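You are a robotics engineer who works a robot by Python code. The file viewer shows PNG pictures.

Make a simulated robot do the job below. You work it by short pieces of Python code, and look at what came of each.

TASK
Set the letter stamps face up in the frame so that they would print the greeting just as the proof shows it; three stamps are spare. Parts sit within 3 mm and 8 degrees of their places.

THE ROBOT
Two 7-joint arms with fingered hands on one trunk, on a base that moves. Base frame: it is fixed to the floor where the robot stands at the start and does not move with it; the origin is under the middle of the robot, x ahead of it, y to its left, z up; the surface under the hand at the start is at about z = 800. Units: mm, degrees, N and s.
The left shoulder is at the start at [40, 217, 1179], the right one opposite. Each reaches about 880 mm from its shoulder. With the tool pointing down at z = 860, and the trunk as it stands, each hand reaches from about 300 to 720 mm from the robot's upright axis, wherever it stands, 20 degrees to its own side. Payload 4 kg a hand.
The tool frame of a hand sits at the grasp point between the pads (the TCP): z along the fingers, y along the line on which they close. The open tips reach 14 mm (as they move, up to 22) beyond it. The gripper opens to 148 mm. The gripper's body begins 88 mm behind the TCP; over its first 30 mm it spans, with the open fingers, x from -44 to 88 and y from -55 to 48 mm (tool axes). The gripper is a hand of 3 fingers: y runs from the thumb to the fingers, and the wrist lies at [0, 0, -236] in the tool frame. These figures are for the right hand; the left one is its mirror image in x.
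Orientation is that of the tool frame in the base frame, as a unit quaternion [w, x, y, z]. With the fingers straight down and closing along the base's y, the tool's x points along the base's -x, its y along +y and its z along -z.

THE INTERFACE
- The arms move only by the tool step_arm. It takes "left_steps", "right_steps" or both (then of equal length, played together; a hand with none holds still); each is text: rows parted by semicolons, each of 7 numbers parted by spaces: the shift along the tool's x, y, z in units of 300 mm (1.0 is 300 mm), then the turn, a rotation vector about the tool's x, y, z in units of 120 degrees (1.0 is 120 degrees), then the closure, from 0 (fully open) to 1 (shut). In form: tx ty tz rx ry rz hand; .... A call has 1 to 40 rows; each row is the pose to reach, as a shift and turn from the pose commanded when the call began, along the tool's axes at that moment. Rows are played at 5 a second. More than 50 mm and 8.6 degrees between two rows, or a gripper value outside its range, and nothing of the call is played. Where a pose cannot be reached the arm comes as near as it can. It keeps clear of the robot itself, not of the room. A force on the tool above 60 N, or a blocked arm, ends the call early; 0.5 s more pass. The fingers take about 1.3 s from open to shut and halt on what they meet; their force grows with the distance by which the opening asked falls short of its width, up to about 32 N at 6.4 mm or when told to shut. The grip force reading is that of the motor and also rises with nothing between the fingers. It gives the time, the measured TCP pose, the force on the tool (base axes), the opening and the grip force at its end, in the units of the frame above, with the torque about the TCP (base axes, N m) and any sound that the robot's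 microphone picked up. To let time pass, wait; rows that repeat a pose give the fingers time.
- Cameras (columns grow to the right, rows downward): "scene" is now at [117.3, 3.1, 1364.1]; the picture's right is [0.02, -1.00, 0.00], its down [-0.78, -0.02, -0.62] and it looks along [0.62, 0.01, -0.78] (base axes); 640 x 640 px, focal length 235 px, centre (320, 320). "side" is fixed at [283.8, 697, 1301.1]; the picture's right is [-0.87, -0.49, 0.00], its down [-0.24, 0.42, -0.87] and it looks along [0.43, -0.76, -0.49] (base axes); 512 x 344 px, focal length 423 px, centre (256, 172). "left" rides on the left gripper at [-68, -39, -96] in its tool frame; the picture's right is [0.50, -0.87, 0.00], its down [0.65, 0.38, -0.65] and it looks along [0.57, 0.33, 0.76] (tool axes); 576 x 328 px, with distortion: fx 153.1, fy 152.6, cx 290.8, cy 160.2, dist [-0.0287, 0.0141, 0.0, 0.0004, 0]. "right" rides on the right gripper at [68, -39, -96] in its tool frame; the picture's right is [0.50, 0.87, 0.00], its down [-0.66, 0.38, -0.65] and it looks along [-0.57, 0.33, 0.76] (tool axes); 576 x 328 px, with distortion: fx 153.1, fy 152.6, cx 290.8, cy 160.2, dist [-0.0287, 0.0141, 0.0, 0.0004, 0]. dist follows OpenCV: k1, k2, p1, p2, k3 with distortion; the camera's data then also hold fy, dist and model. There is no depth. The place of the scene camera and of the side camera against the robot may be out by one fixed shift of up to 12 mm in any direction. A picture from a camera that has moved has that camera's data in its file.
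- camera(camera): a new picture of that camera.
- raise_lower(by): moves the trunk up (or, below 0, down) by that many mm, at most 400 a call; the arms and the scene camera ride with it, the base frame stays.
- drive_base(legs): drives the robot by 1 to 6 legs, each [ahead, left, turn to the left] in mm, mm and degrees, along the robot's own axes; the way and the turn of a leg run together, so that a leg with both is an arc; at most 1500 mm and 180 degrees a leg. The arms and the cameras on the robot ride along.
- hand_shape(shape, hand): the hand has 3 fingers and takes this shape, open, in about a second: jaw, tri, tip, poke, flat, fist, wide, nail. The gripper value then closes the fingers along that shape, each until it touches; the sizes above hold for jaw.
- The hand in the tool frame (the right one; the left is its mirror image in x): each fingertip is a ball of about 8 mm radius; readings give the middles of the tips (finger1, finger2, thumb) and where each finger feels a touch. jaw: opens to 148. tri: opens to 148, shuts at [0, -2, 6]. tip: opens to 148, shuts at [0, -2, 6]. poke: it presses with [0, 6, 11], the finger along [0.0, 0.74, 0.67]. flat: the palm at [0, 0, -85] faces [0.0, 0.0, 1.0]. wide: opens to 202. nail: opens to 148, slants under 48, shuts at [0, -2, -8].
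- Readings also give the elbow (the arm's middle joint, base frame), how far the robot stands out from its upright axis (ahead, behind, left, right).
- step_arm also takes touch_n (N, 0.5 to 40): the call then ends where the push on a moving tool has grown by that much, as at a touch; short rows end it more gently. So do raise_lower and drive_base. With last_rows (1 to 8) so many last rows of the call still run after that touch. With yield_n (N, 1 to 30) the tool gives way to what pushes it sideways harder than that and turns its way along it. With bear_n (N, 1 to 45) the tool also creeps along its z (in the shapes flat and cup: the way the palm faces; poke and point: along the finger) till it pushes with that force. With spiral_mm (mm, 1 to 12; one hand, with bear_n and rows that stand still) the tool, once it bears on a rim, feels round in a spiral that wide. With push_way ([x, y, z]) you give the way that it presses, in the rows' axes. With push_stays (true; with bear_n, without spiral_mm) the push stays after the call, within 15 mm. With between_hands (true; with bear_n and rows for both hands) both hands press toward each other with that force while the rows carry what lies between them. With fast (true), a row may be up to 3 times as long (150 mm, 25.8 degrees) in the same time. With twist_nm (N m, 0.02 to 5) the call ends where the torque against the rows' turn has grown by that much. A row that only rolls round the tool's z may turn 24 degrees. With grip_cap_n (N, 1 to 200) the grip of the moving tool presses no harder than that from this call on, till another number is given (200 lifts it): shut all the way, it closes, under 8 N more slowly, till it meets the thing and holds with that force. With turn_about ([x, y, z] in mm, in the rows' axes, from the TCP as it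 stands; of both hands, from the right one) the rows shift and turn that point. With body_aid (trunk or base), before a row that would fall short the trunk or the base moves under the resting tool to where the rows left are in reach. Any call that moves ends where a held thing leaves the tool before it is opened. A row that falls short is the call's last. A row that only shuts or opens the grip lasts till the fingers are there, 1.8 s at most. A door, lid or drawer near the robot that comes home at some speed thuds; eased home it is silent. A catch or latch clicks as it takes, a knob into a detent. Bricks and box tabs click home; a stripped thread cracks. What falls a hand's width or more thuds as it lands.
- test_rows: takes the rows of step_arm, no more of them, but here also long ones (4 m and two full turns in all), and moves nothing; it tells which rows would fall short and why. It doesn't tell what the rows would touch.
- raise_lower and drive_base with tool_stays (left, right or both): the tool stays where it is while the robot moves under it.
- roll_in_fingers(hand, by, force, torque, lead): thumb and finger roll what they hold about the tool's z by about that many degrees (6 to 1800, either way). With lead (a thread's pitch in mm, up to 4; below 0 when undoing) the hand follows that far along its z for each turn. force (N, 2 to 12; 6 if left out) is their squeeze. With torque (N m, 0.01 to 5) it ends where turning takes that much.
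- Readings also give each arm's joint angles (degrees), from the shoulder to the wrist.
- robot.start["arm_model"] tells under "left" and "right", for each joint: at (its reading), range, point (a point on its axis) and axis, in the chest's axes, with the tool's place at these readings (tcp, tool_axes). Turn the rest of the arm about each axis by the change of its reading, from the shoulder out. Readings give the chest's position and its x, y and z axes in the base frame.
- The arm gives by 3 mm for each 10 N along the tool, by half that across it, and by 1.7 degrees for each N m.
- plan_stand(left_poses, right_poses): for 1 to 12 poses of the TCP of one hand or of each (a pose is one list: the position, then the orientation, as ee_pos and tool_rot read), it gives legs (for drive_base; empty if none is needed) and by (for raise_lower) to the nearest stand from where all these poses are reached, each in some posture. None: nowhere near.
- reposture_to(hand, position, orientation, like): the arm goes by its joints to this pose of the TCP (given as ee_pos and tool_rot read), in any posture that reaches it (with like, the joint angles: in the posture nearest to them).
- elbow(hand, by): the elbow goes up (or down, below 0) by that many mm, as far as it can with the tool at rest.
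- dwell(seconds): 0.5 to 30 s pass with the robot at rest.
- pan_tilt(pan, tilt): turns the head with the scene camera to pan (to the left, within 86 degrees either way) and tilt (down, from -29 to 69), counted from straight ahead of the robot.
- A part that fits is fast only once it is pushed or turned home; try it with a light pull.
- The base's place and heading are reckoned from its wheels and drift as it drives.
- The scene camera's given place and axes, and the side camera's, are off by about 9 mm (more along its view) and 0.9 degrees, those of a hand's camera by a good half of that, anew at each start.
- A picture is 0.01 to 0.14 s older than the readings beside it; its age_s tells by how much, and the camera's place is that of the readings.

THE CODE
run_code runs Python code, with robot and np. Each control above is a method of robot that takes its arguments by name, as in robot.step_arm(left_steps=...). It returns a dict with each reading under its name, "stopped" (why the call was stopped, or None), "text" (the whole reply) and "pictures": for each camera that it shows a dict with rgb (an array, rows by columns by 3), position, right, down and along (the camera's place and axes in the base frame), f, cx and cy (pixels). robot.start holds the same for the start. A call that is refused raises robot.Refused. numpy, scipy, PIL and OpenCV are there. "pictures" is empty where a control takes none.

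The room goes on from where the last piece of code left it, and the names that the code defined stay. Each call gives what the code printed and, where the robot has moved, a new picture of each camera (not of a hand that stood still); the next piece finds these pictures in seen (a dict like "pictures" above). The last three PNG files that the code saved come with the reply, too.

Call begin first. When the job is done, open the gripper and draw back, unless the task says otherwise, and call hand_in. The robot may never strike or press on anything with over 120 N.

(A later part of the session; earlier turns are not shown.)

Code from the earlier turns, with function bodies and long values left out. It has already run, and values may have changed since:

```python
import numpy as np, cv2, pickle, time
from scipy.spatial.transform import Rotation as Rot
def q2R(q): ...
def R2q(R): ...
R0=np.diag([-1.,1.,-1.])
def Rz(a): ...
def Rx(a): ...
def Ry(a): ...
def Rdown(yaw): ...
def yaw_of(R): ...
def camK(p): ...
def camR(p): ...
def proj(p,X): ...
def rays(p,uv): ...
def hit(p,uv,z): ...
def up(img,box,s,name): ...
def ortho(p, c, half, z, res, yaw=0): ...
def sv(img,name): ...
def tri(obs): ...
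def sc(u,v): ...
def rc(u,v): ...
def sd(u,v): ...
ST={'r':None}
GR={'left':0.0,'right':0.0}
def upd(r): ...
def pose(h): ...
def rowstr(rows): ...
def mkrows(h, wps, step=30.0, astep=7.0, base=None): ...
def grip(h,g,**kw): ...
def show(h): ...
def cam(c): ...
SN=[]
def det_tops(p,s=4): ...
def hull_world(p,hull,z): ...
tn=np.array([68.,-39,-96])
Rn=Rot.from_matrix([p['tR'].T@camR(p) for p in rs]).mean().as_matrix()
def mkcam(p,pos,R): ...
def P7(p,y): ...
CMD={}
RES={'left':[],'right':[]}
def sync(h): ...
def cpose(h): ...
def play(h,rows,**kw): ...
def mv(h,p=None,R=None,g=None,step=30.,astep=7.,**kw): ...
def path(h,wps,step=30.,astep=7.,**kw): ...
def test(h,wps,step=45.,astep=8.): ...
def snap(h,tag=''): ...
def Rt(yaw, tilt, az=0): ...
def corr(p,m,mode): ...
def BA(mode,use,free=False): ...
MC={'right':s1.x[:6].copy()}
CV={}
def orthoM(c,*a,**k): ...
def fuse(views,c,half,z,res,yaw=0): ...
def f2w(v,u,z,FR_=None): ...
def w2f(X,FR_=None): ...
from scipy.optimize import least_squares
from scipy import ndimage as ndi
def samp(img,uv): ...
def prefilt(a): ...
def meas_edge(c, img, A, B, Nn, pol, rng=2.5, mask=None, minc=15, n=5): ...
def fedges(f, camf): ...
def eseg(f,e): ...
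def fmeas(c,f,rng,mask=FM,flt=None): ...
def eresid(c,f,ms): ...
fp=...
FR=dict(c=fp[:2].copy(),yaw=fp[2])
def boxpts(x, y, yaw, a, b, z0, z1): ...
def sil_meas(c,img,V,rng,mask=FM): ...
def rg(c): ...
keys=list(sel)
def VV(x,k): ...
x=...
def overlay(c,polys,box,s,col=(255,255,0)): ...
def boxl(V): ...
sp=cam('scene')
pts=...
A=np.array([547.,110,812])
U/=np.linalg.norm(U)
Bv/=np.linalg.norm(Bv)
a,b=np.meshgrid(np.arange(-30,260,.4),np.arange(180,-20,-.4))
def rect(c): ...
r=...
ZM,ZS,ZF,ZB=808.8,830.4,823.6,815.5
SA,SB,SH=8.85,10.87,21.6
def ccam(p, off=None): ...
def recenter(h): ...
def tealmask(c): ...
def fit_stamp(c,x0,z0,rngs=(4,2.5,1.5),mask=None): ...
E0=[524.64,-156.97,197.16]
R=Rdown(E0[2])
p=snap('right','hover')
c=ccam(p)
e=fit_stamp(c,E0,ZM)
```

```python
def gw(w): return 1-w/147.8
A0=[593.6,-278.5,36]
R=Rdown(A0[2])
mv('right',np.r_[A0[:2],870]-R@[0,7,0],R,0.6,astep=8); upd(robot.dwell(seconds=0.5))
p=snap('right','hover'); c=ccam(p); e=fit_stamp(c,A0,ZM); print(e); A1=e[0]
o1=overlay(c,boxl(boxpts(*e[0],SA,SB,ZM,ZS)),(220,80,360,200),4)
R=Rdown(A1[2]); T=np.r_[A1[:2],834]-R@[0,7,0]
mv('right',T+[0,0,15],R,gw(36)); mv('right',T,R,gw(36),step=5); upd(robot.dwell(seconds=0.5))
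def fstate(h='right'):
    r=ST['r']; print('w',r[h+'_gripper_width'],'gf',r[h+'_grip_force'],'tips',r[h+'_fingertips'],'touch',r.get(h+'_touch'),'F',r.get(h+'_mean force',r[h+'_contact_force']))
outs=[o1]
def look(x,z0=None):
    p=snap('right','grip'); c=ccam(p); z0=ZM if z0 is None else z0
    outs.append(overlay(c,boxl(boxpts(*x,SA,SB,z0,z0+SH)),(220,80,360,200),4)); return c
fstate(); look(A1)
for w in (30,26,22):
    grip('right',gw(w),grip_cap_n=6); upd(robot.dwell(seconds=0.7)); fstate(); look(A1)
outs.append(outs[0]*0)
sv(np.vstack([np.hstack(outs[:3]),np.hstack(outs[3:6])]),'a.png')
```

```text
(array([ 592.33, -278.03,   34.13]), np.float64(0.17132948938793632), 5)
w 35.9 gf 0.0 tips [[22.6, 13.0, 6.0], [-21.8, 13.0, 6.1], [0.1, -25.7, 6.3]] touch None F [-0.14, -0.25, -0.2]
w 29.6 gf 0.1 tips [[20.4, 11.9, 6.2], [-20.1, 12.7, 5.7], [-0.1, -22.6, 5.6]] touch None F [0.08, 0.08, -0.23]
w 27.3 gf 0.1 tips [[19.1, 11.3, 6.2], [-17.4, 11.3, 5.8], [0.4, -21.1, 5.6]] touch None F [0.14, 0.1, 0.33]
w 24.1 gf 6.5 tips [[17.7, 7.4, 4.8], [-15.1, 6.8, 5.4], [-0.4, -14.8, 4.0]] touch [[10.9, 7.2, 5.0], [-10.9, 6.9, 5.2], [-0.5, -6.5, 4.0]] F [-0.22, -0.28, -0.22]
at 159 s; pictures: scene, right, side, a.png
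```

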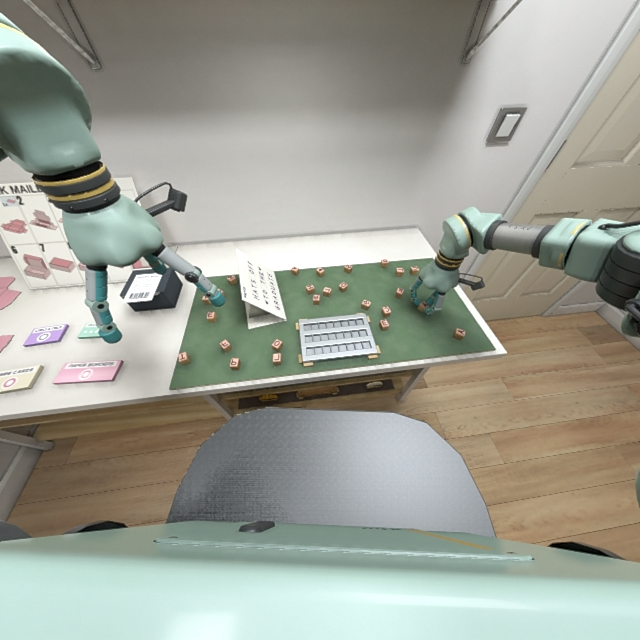

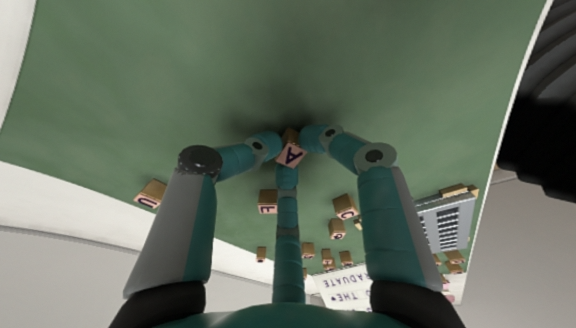

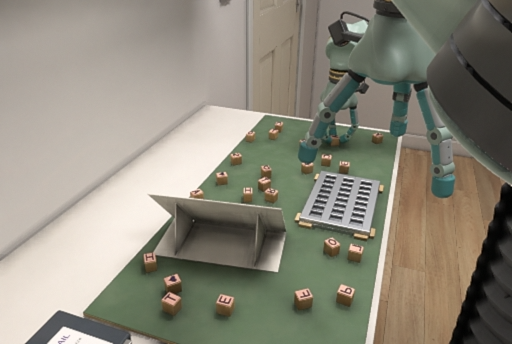

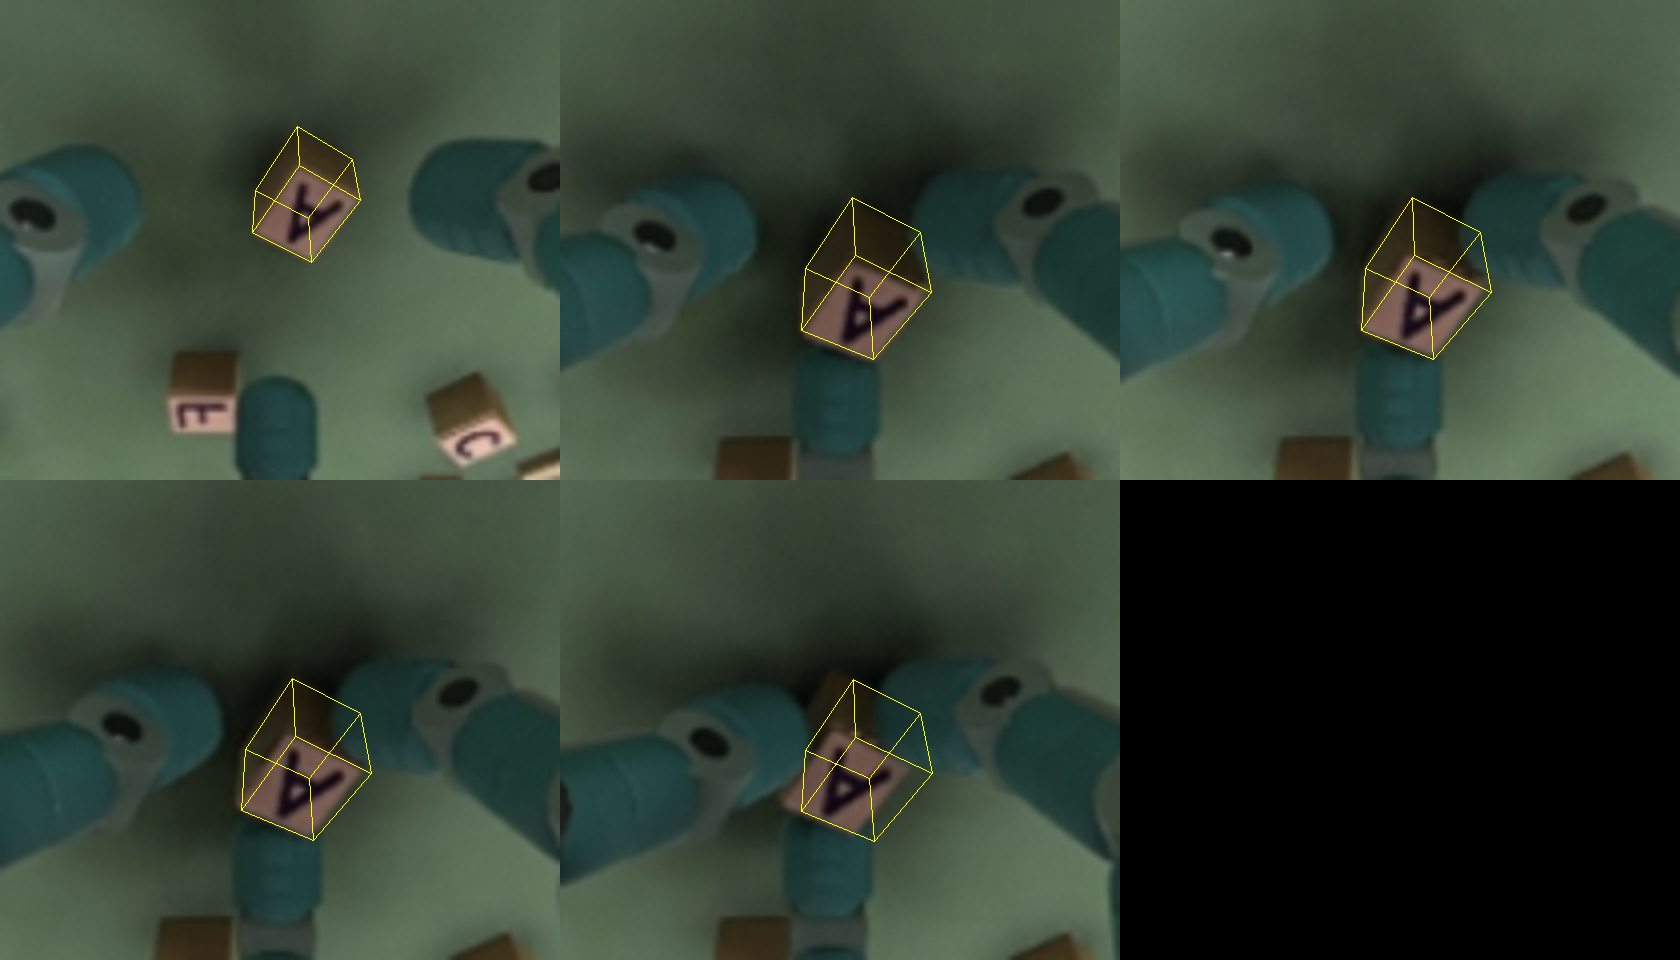

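```python
p0,R=cpose('right')
mv('right',p0+[0,0,45],step=8); upd(robot.dwell(seconds=0.5)); fstate(); pa=snap('right','held')
def cell(r,k): return f2w(r*fp[7],(k-3.5)*fp[6],0)[:2]
R=Rdown(FR['yaw']); tgt=np.r_[cell(1,1),834+(ZF-ZM)]-R@[0,2.4,0]
mv('right',tgt+[0,0,30],R); mv('right',tgt+[0,0,5],R,step=8); upd(robot.dwell(seconds=0.5)); fstate(); pb=snap('right','over')
def frame_lines(f):
    F=dict(c=f[:2],yaw=f[2]); Ls=[]
    for r in (-1,0,1):
        for k in range(8):
            Ls.append(f2w(r*f[7]+np.array([1,1,-1,-1,1])*f[9],(k-3.5)*f[6]+np.array([1,-1,-1,1,1])*f[8],f[3],F))
    t=np.linspace(-1,1,12); o=np.ones(12)
    Ls.append(f2w(np.r_[o,-t,-o,t]*f[5],np.r_[t,o,-t,-o]*f[4],f[3],F))
    return Ls
sv(np.hstack([overlay(pa,[],(250,105,335,185),8),overlay(pb,[],(250,105,335,185),8)]),'a.png')
sv(overlay(ccam(pb),frame_lines(fp),(170,0,450,200),4),'b.png')
```

```text
STOPPED: stopped in row 6 (right hand): the held thing left the tool; the commanded pose is now the measured one
w 23.4 gf 0.0 tips [[16.4, 10.1, 5.3], [-18.0, 11.0, 5.7], [0.1, -18.9, 4.3]] touch [[11.7, 10.3, 5.6], [-10.7, 10.0, 6.9], None] F [0.05, -0.11, 0.21]
w 22.5 gf 0.0 tips [[16.6, 8.6, 5.6], [-17.6, 8.8, 6.7], [0.1, -18.9, 4.3]] touch [[10.8, 9.8, 6.2], [-10.2, 9.5, 5.9], None] F [0.66, -0.23, 1.32]
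at 165 s; pictures: scene, right, side, a.png, b.png
```

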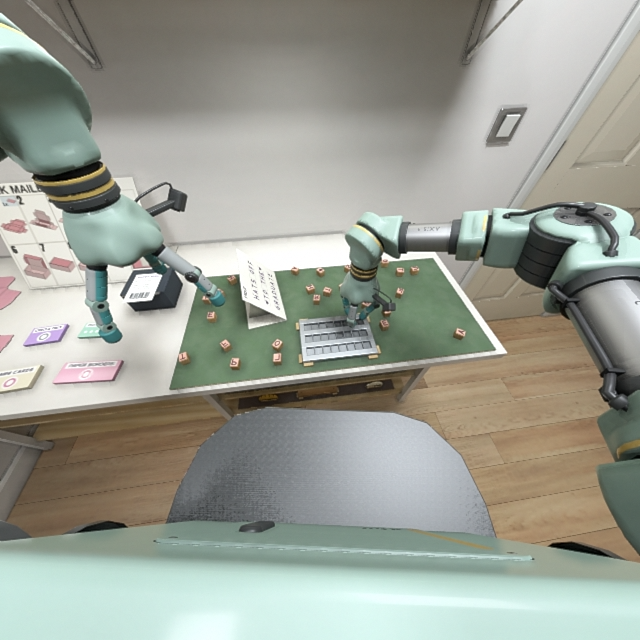

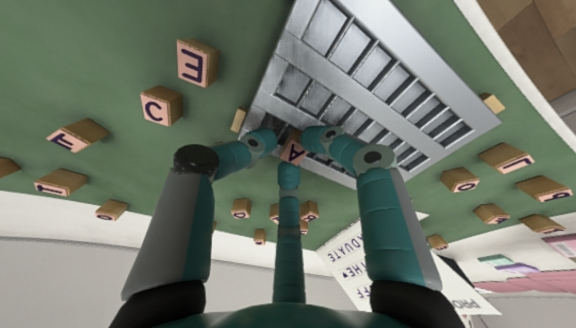

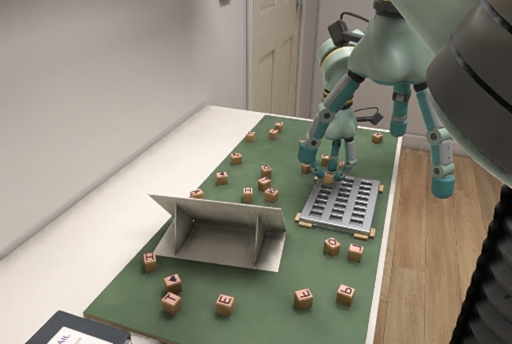

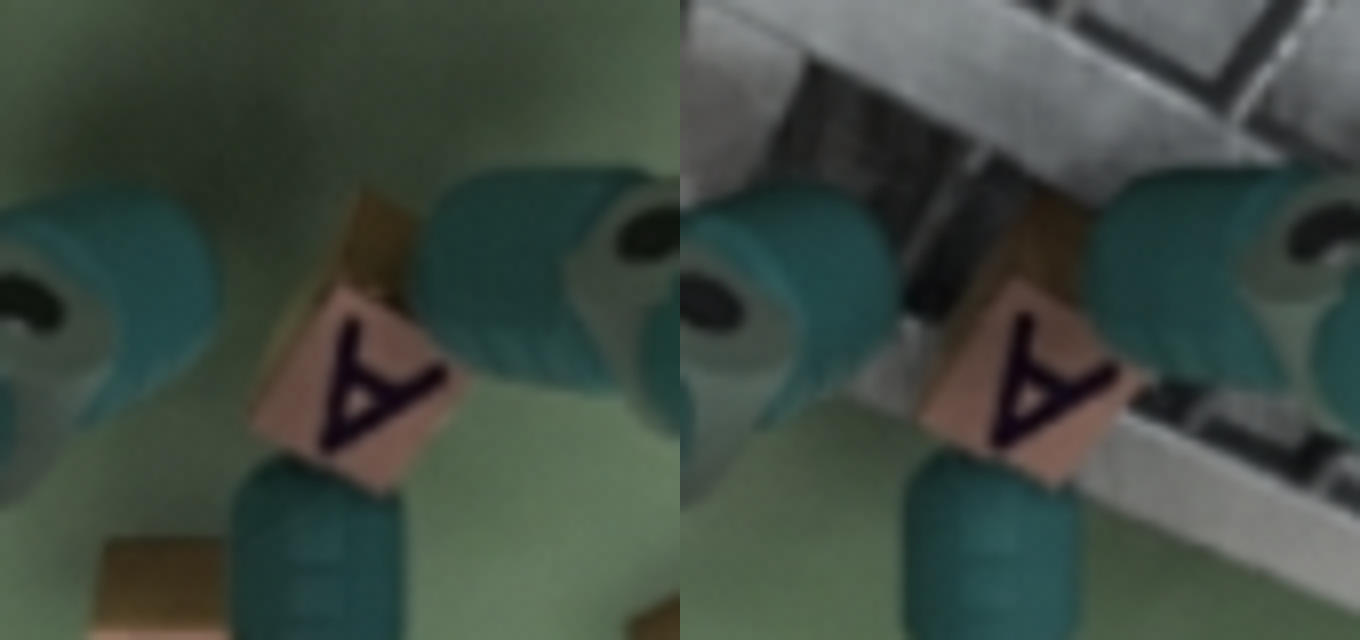

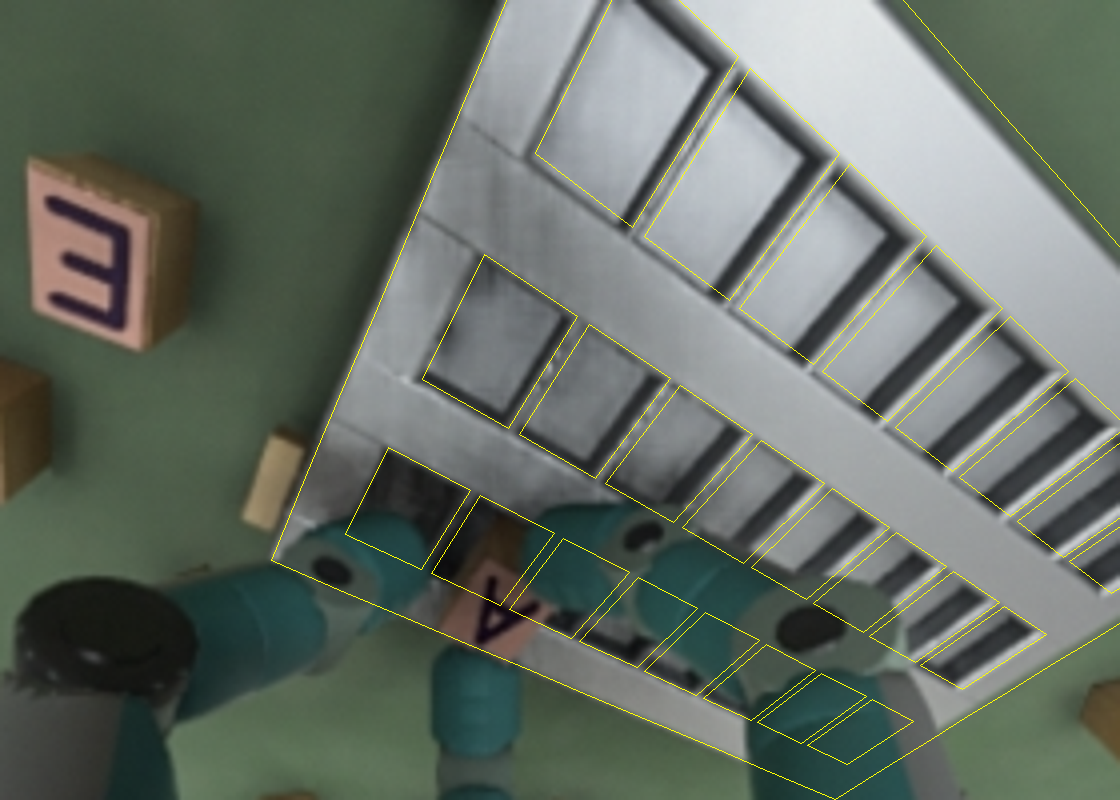

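```python
grip('right',1.0,grip_cap_n=6); upd(robot.dwell(seconds=1)); fstate(); pc=snap('right','over')
p0,R=cpose('right')
mv('right',p0+[0,0,10],step=5); upd(robot.dwell(seconds=1)); fstate(); pd_=snap('right','over')
mv('right',p0+[0,0,30],step=8); upd(robot.dwell(seconds=2)); fstate(); pe=snap('right','over')
sv(np.hstack([overlay(q,[],(255,110,325,180),7) for q in (pc,pd_,pe)])*1.5,'a.png')
print(RES['right'])
```

```text
w 12.7 gf 6.3 tips [[17.4, 9.1, 6.2], [-15.5, 8.7, 6.3], [0.1, -8.1, 4.6]] touch [[10.5, 8.9, 5.9], [-11.0, 8.5, 6.5], [-0.2, -2.1, 5.5]] F [-0.07, -0.3, 0.06]
w 12.3 gf 5.9 tips [[17.4, 9.1, 6.2], [-15.5, 8.7, 6.3], [0.1, -8.1, 4.6]] touch [[10.7, 9.3, 6.1], [-11.1, 8.9, 6.3], [0.3, -1.1, 5.5]] F [-0.1, 0.02, 0.16]
w 13.3 gf 6.4 tips [[16.9, 8.8, 5.0], [-15.5, 8.7, 6.3], [0.1, -8.1, 4.6]] touch [[11.1, 9.0, 4.4], [-11.2, 9.9, 5.6], [-0.4, -1.4, 5.5]] F [-0.17, -0.07, -0.18]
[array([ 2.12, -0.68, -4.4 , -0.25,  0.21, -0.13]), array([ 1.32, -0.38, -2.1 , -0.13,  0.22, -0.01]), array([ 1.62, -0.28, -2.6 , -0.13,  0.22, -0.01]), array([-0.68, -1.18, -2.5 , -0.13,  0.22, -0.01]), array([-2.08,  1.62, -0.9 , -0.13,  0.22, -0.01])]
at 173 s; pictures: scene, right, side, a.png
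```

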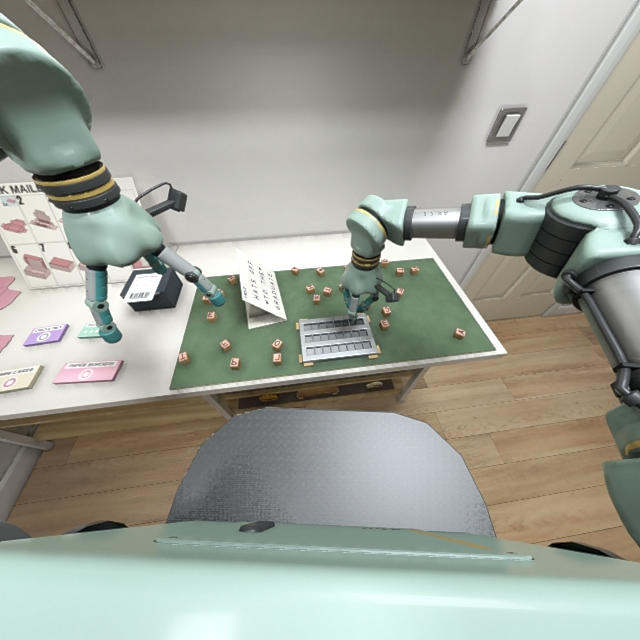

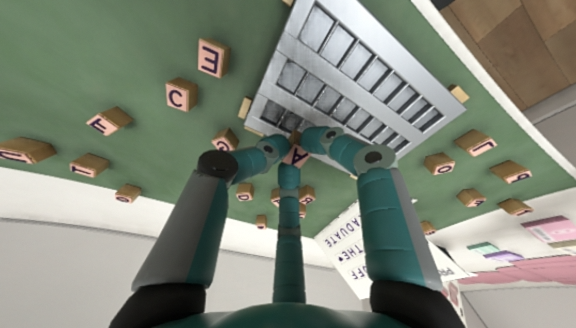

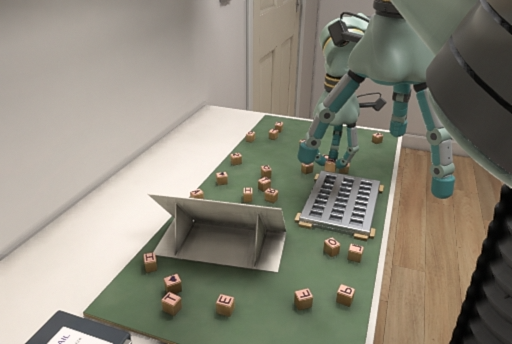

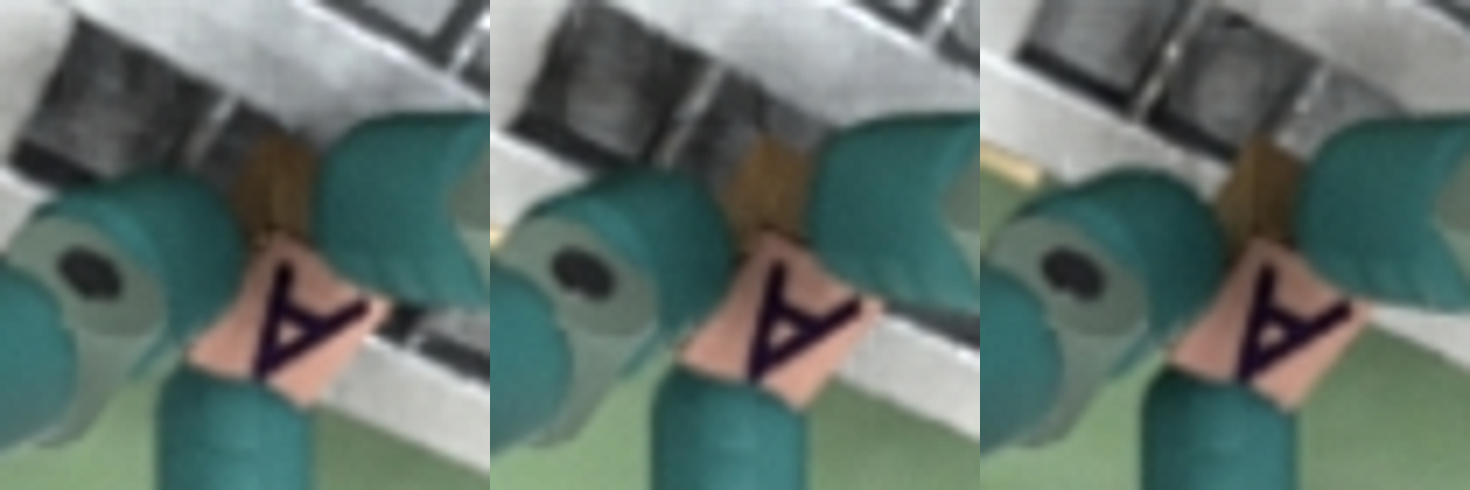

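```python
HM=np.zeros((328,576),np.uint8)
for poly in [[(160,150),(200,140),(240,126),(285,124),(300,122),(345,122),(402,143),(402,175),(460,300),(460,328),(366,328),(362,178),(312,158),(304,170),(308,328),(270,328),(274,166),(240,180),(212,290),(208,328),(118,328),(125,285)],[(200,300),(380,300),(380,328),(200,328)]]:
    cv2.fillPoly(HM,[np.array(poly)],1)
HM=cv2.dilate(HM,np.ones((5,5),np.uint8))
OCC={}   # (r,k)->letter placed
def occ_mask(c,base):
    m=base.copy()
    for (r,k) in OCC:
        uv=proj(c,boxpts(*cell(r,k),FR['yaw'],10,12,ZF-1,ZB+SH+.5))
        if uv.min()>-2000: cv2.fillConvexPoly(m,cv2.convexHull(uv.astype(np.int32)),1)
    return m
def fedges2(f,camf):
    E=[e for e in fedges(f,camf) if e[0][0]=='o' or (e[2],e[1]) not in OCC]
    for sg in (-1,1):
        if sg*camf[0]>f[5]+25: E+=[('ov',k,0,sg) for k in range(-3,4)]
        if sg*camf[1]>f[4]+25: E+=[('ou',k,0,sg) for k in range(-2,3)]
    return E
def loc(c0,mask=HM,rngs=(3.5,2,1.5),sp=1.5,sr=.15,verbose=True):
    img=prefilt(c0['rgb'][...,2]); d=np.zeros(6); R0_=camR(c0)
    mk=lambda d:mkcam(c0,c0['position']+d[:3],Rot.from_rotvec(np.radians(d[3:])).as_matrix()@R0_)
    for rng in rngs:
        c=mk(d); mm=occ_mask(c,mask); ms=[]
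        for e in fedges2(fp,w2f(c['position'])):
            A,B,N=eseg(fp,e); m=meas_edge(c,img,A,B,N,1,rng=rng,mask=mm,minc=10)
            if m: ms.append((e,m[0],m[1],(A+B)/2))
        M=np.array([m[3] for m in ms]); U=np.array([m[1] for m in ms]); Nn=np.array([m[2] for m in ms])
        s=least_squares(lambda d:np.r_[((proj(mk(d),M)-U)*Nn).sum(1),d[:3]*.3/sp,d[3:]*.3/sr],d,loss='soft_l1',f_scale=.25); d=s.x
    c=mk(d); c['d']=d; c['n']=len(ms); c['err']=np.median(abs(s.fun[:-6])); c['ms']=ms
    h=c0['h']; Rc=camR(c)@Rot.from_rotvec(np.radians(MC[h][3:])).as_matrix().T@Rn.T
    c['vR']=Rc; c['vp']=c['position']-Rc@(tn+MC[h][:3])
    if verbose: print('loc n',c['n'],'err %.2f'%c['err'],'tcp-cmd',c['vp']-c0['cp'],np.degrees(Rot.from_matrix(Rc@c0['cR'].T).as_rotvec()))
    return c
def rcam(p):
    # mean of the two readings
    a=corr(p,MC[p['h']],'tcp'); b=corr(p,MC[p['h']],'cam')
    return mkcam(p,(a['position']+b['position']+[1.2,-1.2,.8])/2,Rot.from_matrix([camR(a),camR(b)]).mean().as_matrix())
for q in (pb,pc,pd_,pe): c=loc(rcam(q)); print('   ',c['d'])
p0,R=cpose('right'); p0=p0-[0,0,15]
for d in [(0,0,0),(0.5,0,0),(1,0,0),(1,.5,0),(1,1,0),(0,1,0),(0,0,0),(0,0,-3),(0,0,-6),(0,0,-9),(-.4,-.4,-9),(0,0,0)]:
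    mv('right',p0+d,step=5); print(d,end=' '); c=loc(rcam(snap('right')))
sv(overlay(c,frame_lines(fp),(170,0,520,200),3),'b.png')
```

```text
loc n 30 err 0.11 tcp-cmd [ 0.52 -0.6  -1.8 ] [-0.08  0.38 -0.21]
    [ 0.02  0.05  0.14  0.    0.2  -0.19]
loc n 30 err 0.15 tcp-cmd [ 0.6  -0.63 -2.53] [-0.14  0.47 -0.17]
    [-0.07 -0.16  0.2   0.03  0.21 -0.14]
loc n 30 err 0.10 tcp-cmd [-0.12 -0.92 -2.64] [-0.09  0.35 -0.16]
    [ 0.02  0.16  0.19  0.01  0.12 -0.12]
loc n 29 err 0.08 tcp-cmd [-0.72 -0.13 -0.56] [-0.13  0.23 -0.09]
    [ 1.14 -0.86  0.87 -0.08 -0.01 -0.05]
(0, 0, 0) loc n 29 err 0.11 tcp-cmd [ 0.01 -0.42 -1.53] [-0.12  0.31 -0.14]
(0.5, 0, 0) loc n 30 err 0.08 tcp-cmd [-0.45 -0.41 -1.93] [-0.12  0.29 -0.13]
(1, 0, 0) loc n 29 err 0.07 tcp-cmd [-1.01 -0.43 -1.74] [-0.12  0.31 -0.12]
(1, 0.5, 0) loc n 29 err 0.09 tcp-cmd [-0.76 -0.97 -1.33] [-0.12  0.36 -0.13]
(1, 1, 0) loc n 33 err 0.12 tcp-cmd [-0.42 -1.22 -0.45] [-0.16  0.33 -0.1 ]
(0, 1, 0) loc n 35 err 0.12 tcp-cmd [-0.13 -0.66 -0.93] [-0.13  0.39 -0.08]
(0, 0, 0) loc n 34 err 0.10 tcp-cmd [-0.08  0.34 -1.43] [-0.16  0.34 -0.08]
(0, 0, -3) loc n 32 err 0.10 tcp-cmd [-0.03 -0.67 -0.64] [-0.11  0.41 -0.13]
(0, 0, -6) loc n 34 err 0.12 tcp-cmd [ 0.22  0.06 -1.39] [-0.1   0.39 -0.15]
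(0, 0, -9) loc n 34 err 0.13 tcp-cmd [ 0.27 -0.15 -0.84] [-0.11  0.4  -0.14]
(-0.4, -0.4, -9) loc n 34 err 0.11 tcp-cmd [ 0.04  0.45 -1.43] [-0.09  0.36 -0.13]
(0, 0, 0) loc n 28 err 0.08 tcp-cmd [ 1.09 -0.54  0.38] [-0.2   0.21 -0.15]
at 180 s; pictures: scene, right, side, b.png
```

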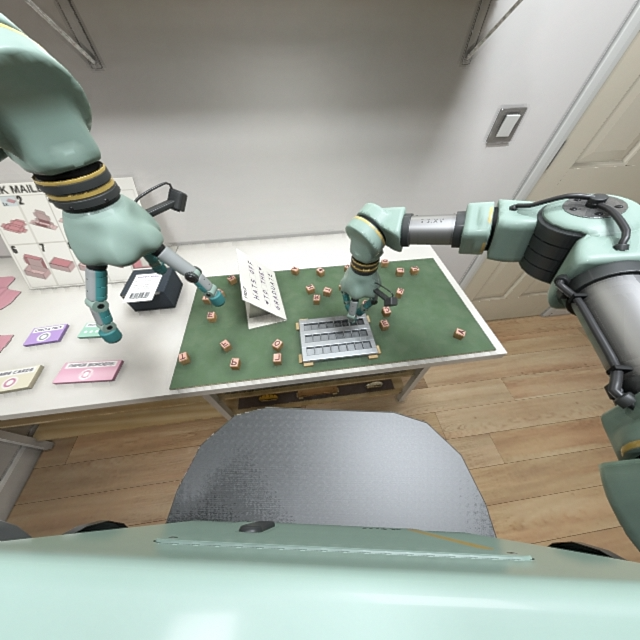

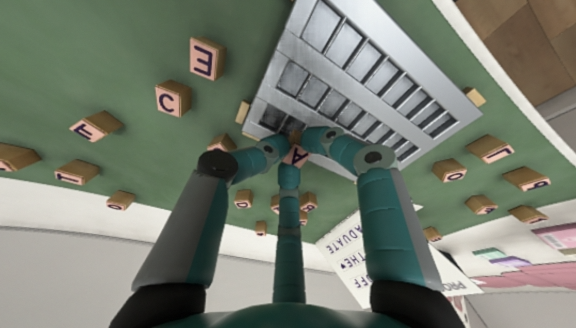

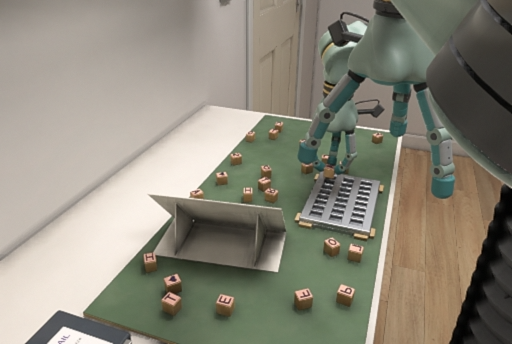

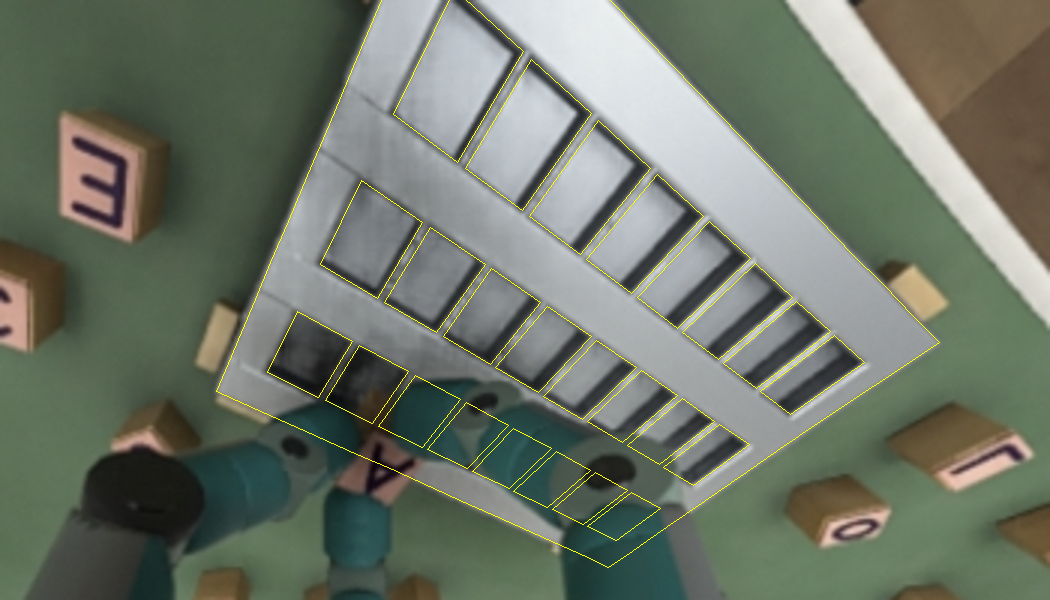

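```python
src5 = r'''
GEO=np.array([9.,11.,20.3,0.6,1.3,0.75])  # half width, half length, wood height, pad inset, pad height, blur
FACES=[((4,5,6,7),(0,0,1)),((0,1,5,4),(1,0,0)),((1,2,6,5),(0,-1,0)),((2,3,7,6),(-1,0,0)),((3,0,4,7),(0,1,0))]
def lbox(a,b,z0,z1): return np.array([(v,u,z) for z in (z0,z1) for v,u in ((b,a),(b,-a),(-b,-a),(-b,a))],float)
SS=4
def cover(uv,gx,gy):
    ar=np.sum(uv[:,0]*np.roll(uv[:,1],-1)-uv[:,1]*np.roll(uv[:,0],-1)); sg=1 if ar>0 else -1
    out=1.; ds=[]
    for i in range(len(uv)):
        a=uv[i]; t=uv[(i+1)%len(uv)]-a; t=t/(np.hypot(*t)+1e-9)
        ds.append(np.clip(sg*(t[0]*(gy-a[1])-t[1]*(gx-a[0]))*SS+.5,0,1))
    return np.clip(ds[0]+ds[2]-1,0,1)*np.clip(ds[1]+ds[3]-1,0,1)
def layers(c,T,Rm,box,geo=None):
    # stamp axes: x = letter's up, y = its left, z up; origin at the middle of the bottom
    g=GEO if geo is None else geo
    x0,y0,x1,y1=box
    gx=(x0+(np.arange((x1-x0)*SS)+.5)/SS)[None,:].astype(np.float32); gy=(y0+(np.arange((y1-y0)*SS)+.5)/SS)[:,None].astype(np.float32)
    cl=Rm.T@(c['position']-T); Ls=[]
    for V in (lbox(g[0],g[1],0,g[2]),lbox(g[0]-g[3],g[1]-g[3],g[2],g[2]+g[4])):
        uv=proj(c,V@Rm.T+T).astype(np.float32); cur=[]
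        for f,n in FACES:
            cur.append(cover(uv[list(f)],gx,gy) if (cl-V[f[0]])@np.array(n)>0 else np.zeros((gy.size,gx.size),np.float32))
        Ls.append(cur)
    pad=np.clip(sum(Ls[1]),0,1)
    Lr=[Ls[1][0],sum(Ls[1][1:])]+[l*(1-pad) for l in Ls[0]]
    Lr.append(np.clip(1-sum(Lr),0,1))
    return np.array([cv2.resize(cv2.GaussianBlur(l.astype(np.float32),(0,0),g[5]*SS),(x1-x0,y1-y0),interpolation=cv2.INTER_AREA) for l in Lr])
def padxy(c,T,Rm,box,geo=None):
    g=GEO if geo is None else geo
    x0,y0,x1,y1=box; key=('rays',box)
    if key not in c:
        uu,vv=np.meshgrid(np.arange(x0,x1)+.5,np.arange(y0,y1)+.5); c[key]=rays(c,np.c_[uu.ravel(),vv.ravel()])@camR(c)
    d=c[key]@camR(c).T@Rm; o=Rm.T@(c['position']-T); t=(g[2]+g[4]-o[2])/d[:,2]
    return (o+d*t[:,None])[:,:2].reshape(y1-y0,x1-x0,2)
def stbox(c,T,Rm,m=5):
    uv=proj(c,lbox(9,11,0,21.6)@Rm.T+T); H,W=c['rgb'].shape[:2]
    return (int(max(0,uv[:,0].min()-m)),int(max(0,uv[:,1].min()-m)),int(min(W,uv[:,0].max()+m+1)),int(min(H,uv[:,1].max()+m+1)))
TR=4.
def inkat(tex,xy): return ndi.map_coordinates(tex,[(14-xy[...,0])*TR-.5,(12-xy[...,1])*TR-.5],order=1,mode='constant')
def render_res(c,T,Rm,box,w,tex=None,geo=None,ret=False):
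    x0,y0,x1,y1=box; Lr=layers(c,T,Rm,box,geo); I=c['rgb'][y0:y1,x0:x1].astype(float)
    uu,vv=np.meshgrid(np.linspace(-1,1,x1-x0),np.linspace(-1,1,y1-y0)); bg=Lr[-1]; top=Lr[0]
    Bs=list(Lr)+[bg*uu,bg*vv,bg*uu*uu,bg*vv*vv,bg*uu*vv,top*uu,top*vv]+[l*q for l in Lr[3:7] for q in (uu,vv)]
    if tex is not None:
        k=inkat(tex,padxy(c,T,Rm,box,geo)); Bs+=[k]
    A=np.array(Bs).reshape(len(Bs),-1).T; ww=w.ravel()[:,None]
    Aw=A*ww; co=np.linalg.solve(Aw.T@Aw+np.eye(len(Bs))*1e-3,Aw.T@(I.reshape(-1,3)*ww))
    r=((A@co-I.reshape(-1,3))*ww)
    if ret: return I,(A@co).reshape(I.shape),co
    return r[w.ravel()>0].ravel()
def weights(c,T,Rm,box,mask,noink,band=3):
    x0,y0,x1,y1=box; Lr=layers(c,T,Rm,box)
    w=cv2.dilate((Lr[-1]<.5).astype(np.uint8),cv2.getStructuringElement(cv2.MORPH_ELLIPSE,(2*band+1,2*band+1))).astype(float)
    w*=mask[y0:y1,x0:x1]==0
    if noink:
        I=c['rgb'][y0:y1,x0:x1].astype(float); xy=padxy(c,T,Rm,box); inner=(abs(xy[...,0])<9.3)&(abs(xy[...,1])<7.3)
        lv=np.percentile(I[...,1][inner],75); ink=inner&(I[...,1]<.7*lv)
        w*=cv2.dilate(ink.astype(np.uint8),np.ones((3,3),np.uint8))==0
    return w
def mktex(c,T,Rm):
    g=GEO; a=14-(np.arange(int(28*TR))+.5)/TR; b=12-(np.arange(int(24*TR))+.5)/TR; A,B=np.meshgrid(a,b,indexing='ij')
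    X=np.stack([A,B,np.full_like(A,g[2]+g[4])],-1).reshape(-1,3)@Rm.T+T
    box=stbox(c,T,Rm); w=weights(c,T,Rm,box,tealmask(c),True); I,M,co=render_res(c,T,Rm,box,w,ret=True)
    k=(M[...,:2]-I[...,:2]).sum(2)/np.maximum(co[0][:2].sum(),50)
    uv=proj(c,X)-[box[0],box[1]]
    t=ndi.map_coordinates(k,[uv[:,1]-.5,uv[:,0]-.5],order=3,mode='nearest').reshape(A.shape)
    t=t*np.clip((10.3-abs(A))/.8,0,1)*np.clip((8.3-abs(B))/.8,0,1)
    return np.where(t>.04,t,0)
def fit_up(c,x0,z0,mask=None,its=2):
    # upright stamp: x, y, yaw
    x=np.array(x0,float); mask=tealmask(c) if mask is None else mask
    for it in range(its):
        T=np.r_[x[:2],z0]; box=stbox(c,T,Rz(x[2])); w=weights(c,T,Rz(x[2]),box,mask,True); xs=x.copy()
        s=least_squares(lambda d:render_res(c,np.r_[xs[:2]+d[:2]-1,z0],Rz(xs[2]+d[2]-1),box,w),np.ones(3),diff_step=.03,loss='soft_l1',f_scale=8,max_nfev=15,x_scale=[1,1,4]); x=xs+s.x-1
    return x,np.sqrt(np.mean(s.fun**2))
def cmp_img(c,T,Rm,box,w,tex,s=7,gain=1.4):
    I,M,co=render_res(c,T,Rm,box,w,tex,ret=True)
    o=np.hstack([I*gain,M*gain*(.4+.6*(w>0))[...,None],128+3*(I-M)*w[...,None]])
    return cv2.resize(np.clip(o,0,255).astype(np.uint8),None,fx=s,fy=s,interpolation=cv2.INTER_NEAREST)
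def vst(ims):
    W=max(i.shape[1] for i in ims); return np.vstack([np.pad(i,((0,0),(0,W-i.shape[1]),(0,0))) for i in ims])
def hst(ims):
    H=max(i.shape[0] for i in ims); return np.hstack([np.pad(i,((0,H-i.shape[0]),(0,0),(0,0))) for i in ims])
'''
open('h5.py','w').write(src5); exec(src5)
SP={k:x[4+3*i:7+3*i].copy() for i,k in enumerate(keys)}
cb=loc(rcam(pb)); ce=loc(rcam(pe))
sets=[(cb,19),(cb,18),(ce,19),(CV[13],10),(CV[9],17),(CV[8],19),(CV[25],18),(CV[25],19),(CV[11],19),(CV[29],12),(CV[16],13)]
t0=time.time(); FS=[]
for c,l in sets:
    x1,er=fit_up(c,SP[l],ZM); print(l,x1-SP[l],er); T=np.r_[x1[:2],ZM]; box=stbox(c,T,Rz(x1[2])); FS.append([c,x1,box,weights(c,T,Rz(x1[2]),box,tealmask(c),True)])
print(time.time()-t0)
def res(d):
    d=d-1; g=GEO+d[:6]
    return np.concatenate([render_res(c,np.r_[x1[:2]+d[6+3*i:8+3*i],ZM],Rz(x1[2]+d[8+3*i]),box,w,geo=g) for i,(c,x1,box,w) in enumerate(FS)])
s=least_squares(res,np.ones(6+3*len(FS)),diff_step=.03,loss='soft_l1',f_scale=8,max_nfev=8); print(GEO+s.x[:6]-1,np.sqrt(np.mean(s.fun**2)),time.time()-t0)
GEO=GEO+s.x[:6]-1
d=s.x-1
sv(vst([cmp_img(c,np.r_[x1[:2]+d[6+3*i:8+3*i],ZM],Rz(x1[2]+d[8+3*i]),box,w,None,5,1.1) for i,(c,x1,box,w) in enumerate(FS) if i in (0,1,3,6)]),'a.png')
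```

```text
loc n 30 err 0.11 tcp-cmd [ 0.52 -0.6  -1.8 ] [-0.08  0.38 -0.21]
loc n 29 err 0.08 tcp-cmd [-0.72 -0.13 -0.56] [-0.13  0.23 -0.09]
19 [-0.62 -0.02 -1.19] 4.69408369957467
18 [-1.17 -0.1   1.35] 4.7383259599907
19 [-0.18 -0.14 -1.36] 3.825542694258583
10 [-0.59  0.49  0.68] 5.143721414476733
17 [-0.81 -0.1   1.34] 5.735483015150354
19 [ 0.04  0.12 -1.08] 4.558406151836745
18 [ 0.04 -0.22  1.8 ] 4.609180008489
19 [ 0.13 -0.13 -0.28] 3.712161134889476
19 [ 0.08  0.41 -0.68] 4.330004351577493
12 [-0.05 -0.18  1.22] 3.7638033600328593
13 [-0.06  0.46  0.99] 3.793175257303828
18.146861791610718
[ 8.76 10.79 19.93  0.28  1.78  0.65] 4.2277583416858375 83.63688921928406
at 180 s; pictures: a.png
```

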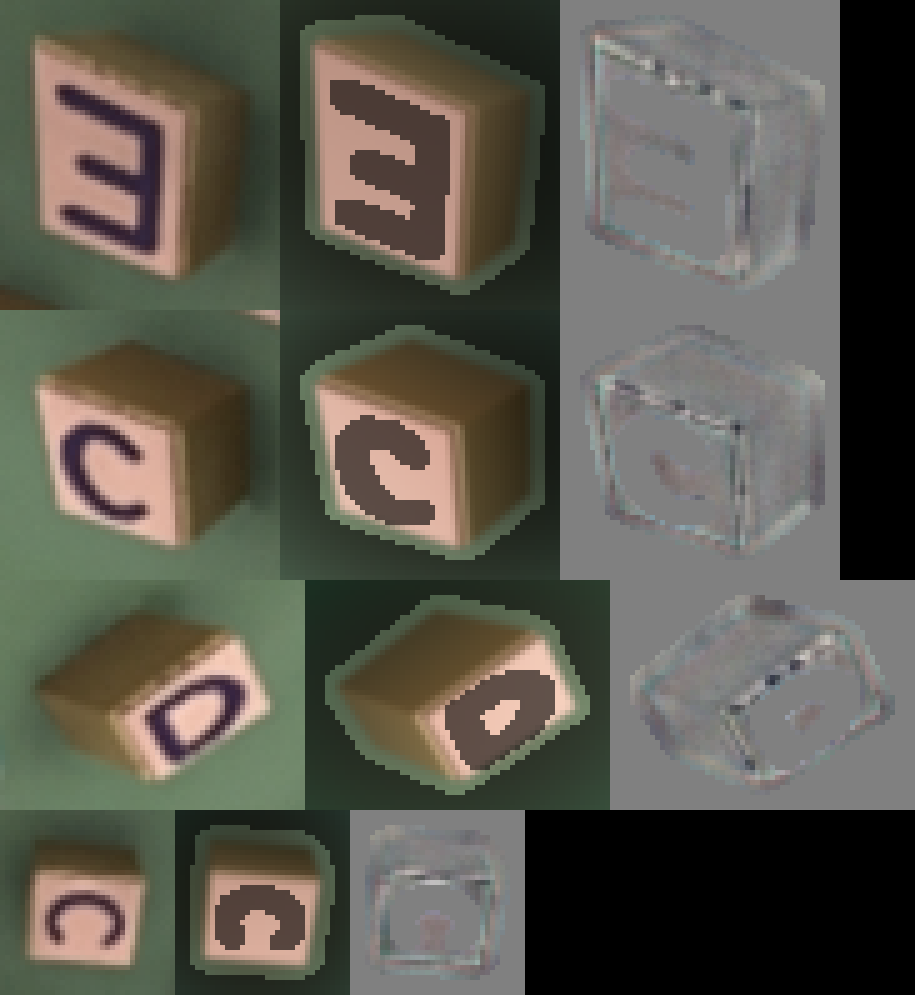

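```python
cv2.setNumThreads(1)
try:
    import threadpoolctl; threadpoolctl.threadpool_limits(1)
except Exception as ex: print(ex)
hov=[p for p in SN if p['tag']=='hover'][-1]
ch=corr(hov,MC['right'],'tcp'); xa,er=fit_up(ch,A1,ZM,its=3); print(xa,er); texA=mktex(ch,np.r_[xa[:2],ZM],Rz(xa[2]))
def toolcam(p):
    # camera in a frame at the TCP with upright axes of yaw 0 (x = -tool x, y = tool y, z = -tool z)
    m=MC[p['h']]; return mkcam({k:v for k,v in p.items() if isinstance(k,str)},R0@(tn+m[:3]),R0@Rn@Rot.from_rotvec(np.radians(m[3:])).as_matrix())
def hpose(x):
    # x: middle of the top (3), rotation vector in degrees (3)
    Rm=Rot.from_rotvec(np.radians(x[3:6])).as_matrix(); return x[:3]-Rm[:,2]*21.7,Rm
def fit_hand(p,tex,x0,zs=1.0,its=3,show=None):
    c=toolcam(p); x=np.array(x0,float); mask=tealmask(c); z0=x[2]
    for it in range(its):
        T,Rm=hpose(x); box=stbox(c,T,Rm); w=weights(c,T,Rm,box,mask,False); xs=x.copy()
        def res(d):
            y=xs+d-1; return np.r_[render_res(c,*hpose(y),box,w,tex),(y[2]-z0)*15/zs,y[3:]*1.]
        s=least_squares(res,np.ones(6),diff_step=.03,loss='soft_l1',f_scale=6,max_nfev=10,x_scale=[1,1,1,4,4,4]); x=xs+s.x-1
    T,Rm=hpose(x); cov=np.linalg.inv(s.jac.T@s.jac)*np.mean(s.fun**2)*9
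    print('in hand: top',x[:3],'rot',x[3:],'bottom',T,'rms %.1f'%np.sqrt(np.mean(s.fun**2)),'sd',np.sqrt(np.diag(cov)))
    if show is not None: show.append(cmp_img(c,T,Rm,box,w,tex,6,1.6))
    return x
p0,R=cpose('right'); mv('right',p0+[0,0,15]); mv('right',[590,-280,890],R); upd(robot.dwell(seconds=0.5)); pf=snap('right','held'); fstate()
mv('right',[570,-290,880],R); upd(robot.dwell(seconds=0.5)); pg=snap('right','held')
sh=[]; t0=time.time()
pg0=[p for p in SN if p['tag']=='grip']
for q,y in ((pg0[0],7),(pg0[-1],2.5),(pa,5),(pf,7.5),(pg,7.5)): xh=fit_hand(q,texA,[0,y,-3.5,0,0,0],show=sh)
print(time.time()-t0)
sv(vst(sh[:4]),'a.png')
```

```text
No module named 'threadpoolctl'
[ 592.28 -278.93   36.38] 2.8903793319822477
w 13.3 gf 5.5 tips [[15.7, 8.5, 6.1], [-15.5, 8.7, 6.3], [0.1, -8.1, 4.6]] touch [[10.3, 9.0, 4.7], [-11.7, 9.3, 5.9], [0.4, -0.7, 5.0]] F [0.17, 0.32, 0.11]
in hand: top [ 0.27  6.6  -2.01] rot [-0.71  0.19  1.9 ] bottom [  0.2    6.32 -23.71] rms 4.2 sd [0.24 0.15 0.32 0.39 0.38 0.25]
in hand: top [-1.69  1.29  0.33] rot [-0.28 -0.17  0.02] bottom [ -1.63   1.19 -21.37] rms 5.0 sd [0.29 0.17 0.4  0.49 0.51 0.33]
in hand: top [-0.34  5.91 -6.49] rot [10.45 -0.34  2.02] bottom [ -0.28   9.85 -27.83] rms 5.4 sd [0.44 0.28 0.64 0.83 0.84 0.45]
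in hand: top [-0.46  7.45 -3.67] rot [ 3.04 -0.18 -0.39] bottom [ -0.38   8.59 -25.34] rms 6.1 sd [0.44 0.3  0.63 1.02 0.97 0.54]
in hand: top [-0.62  7.33 -3.39] rot [ 2.59 -0.24 -0.36] bottom [ -0.53   8.31 -25.07] rms 5.9 sd [0.41 0.27 0.58 0.97 0.9  0.52]
16.22305679321289
at 185 s; pictures: scene, right, side, a.png
```

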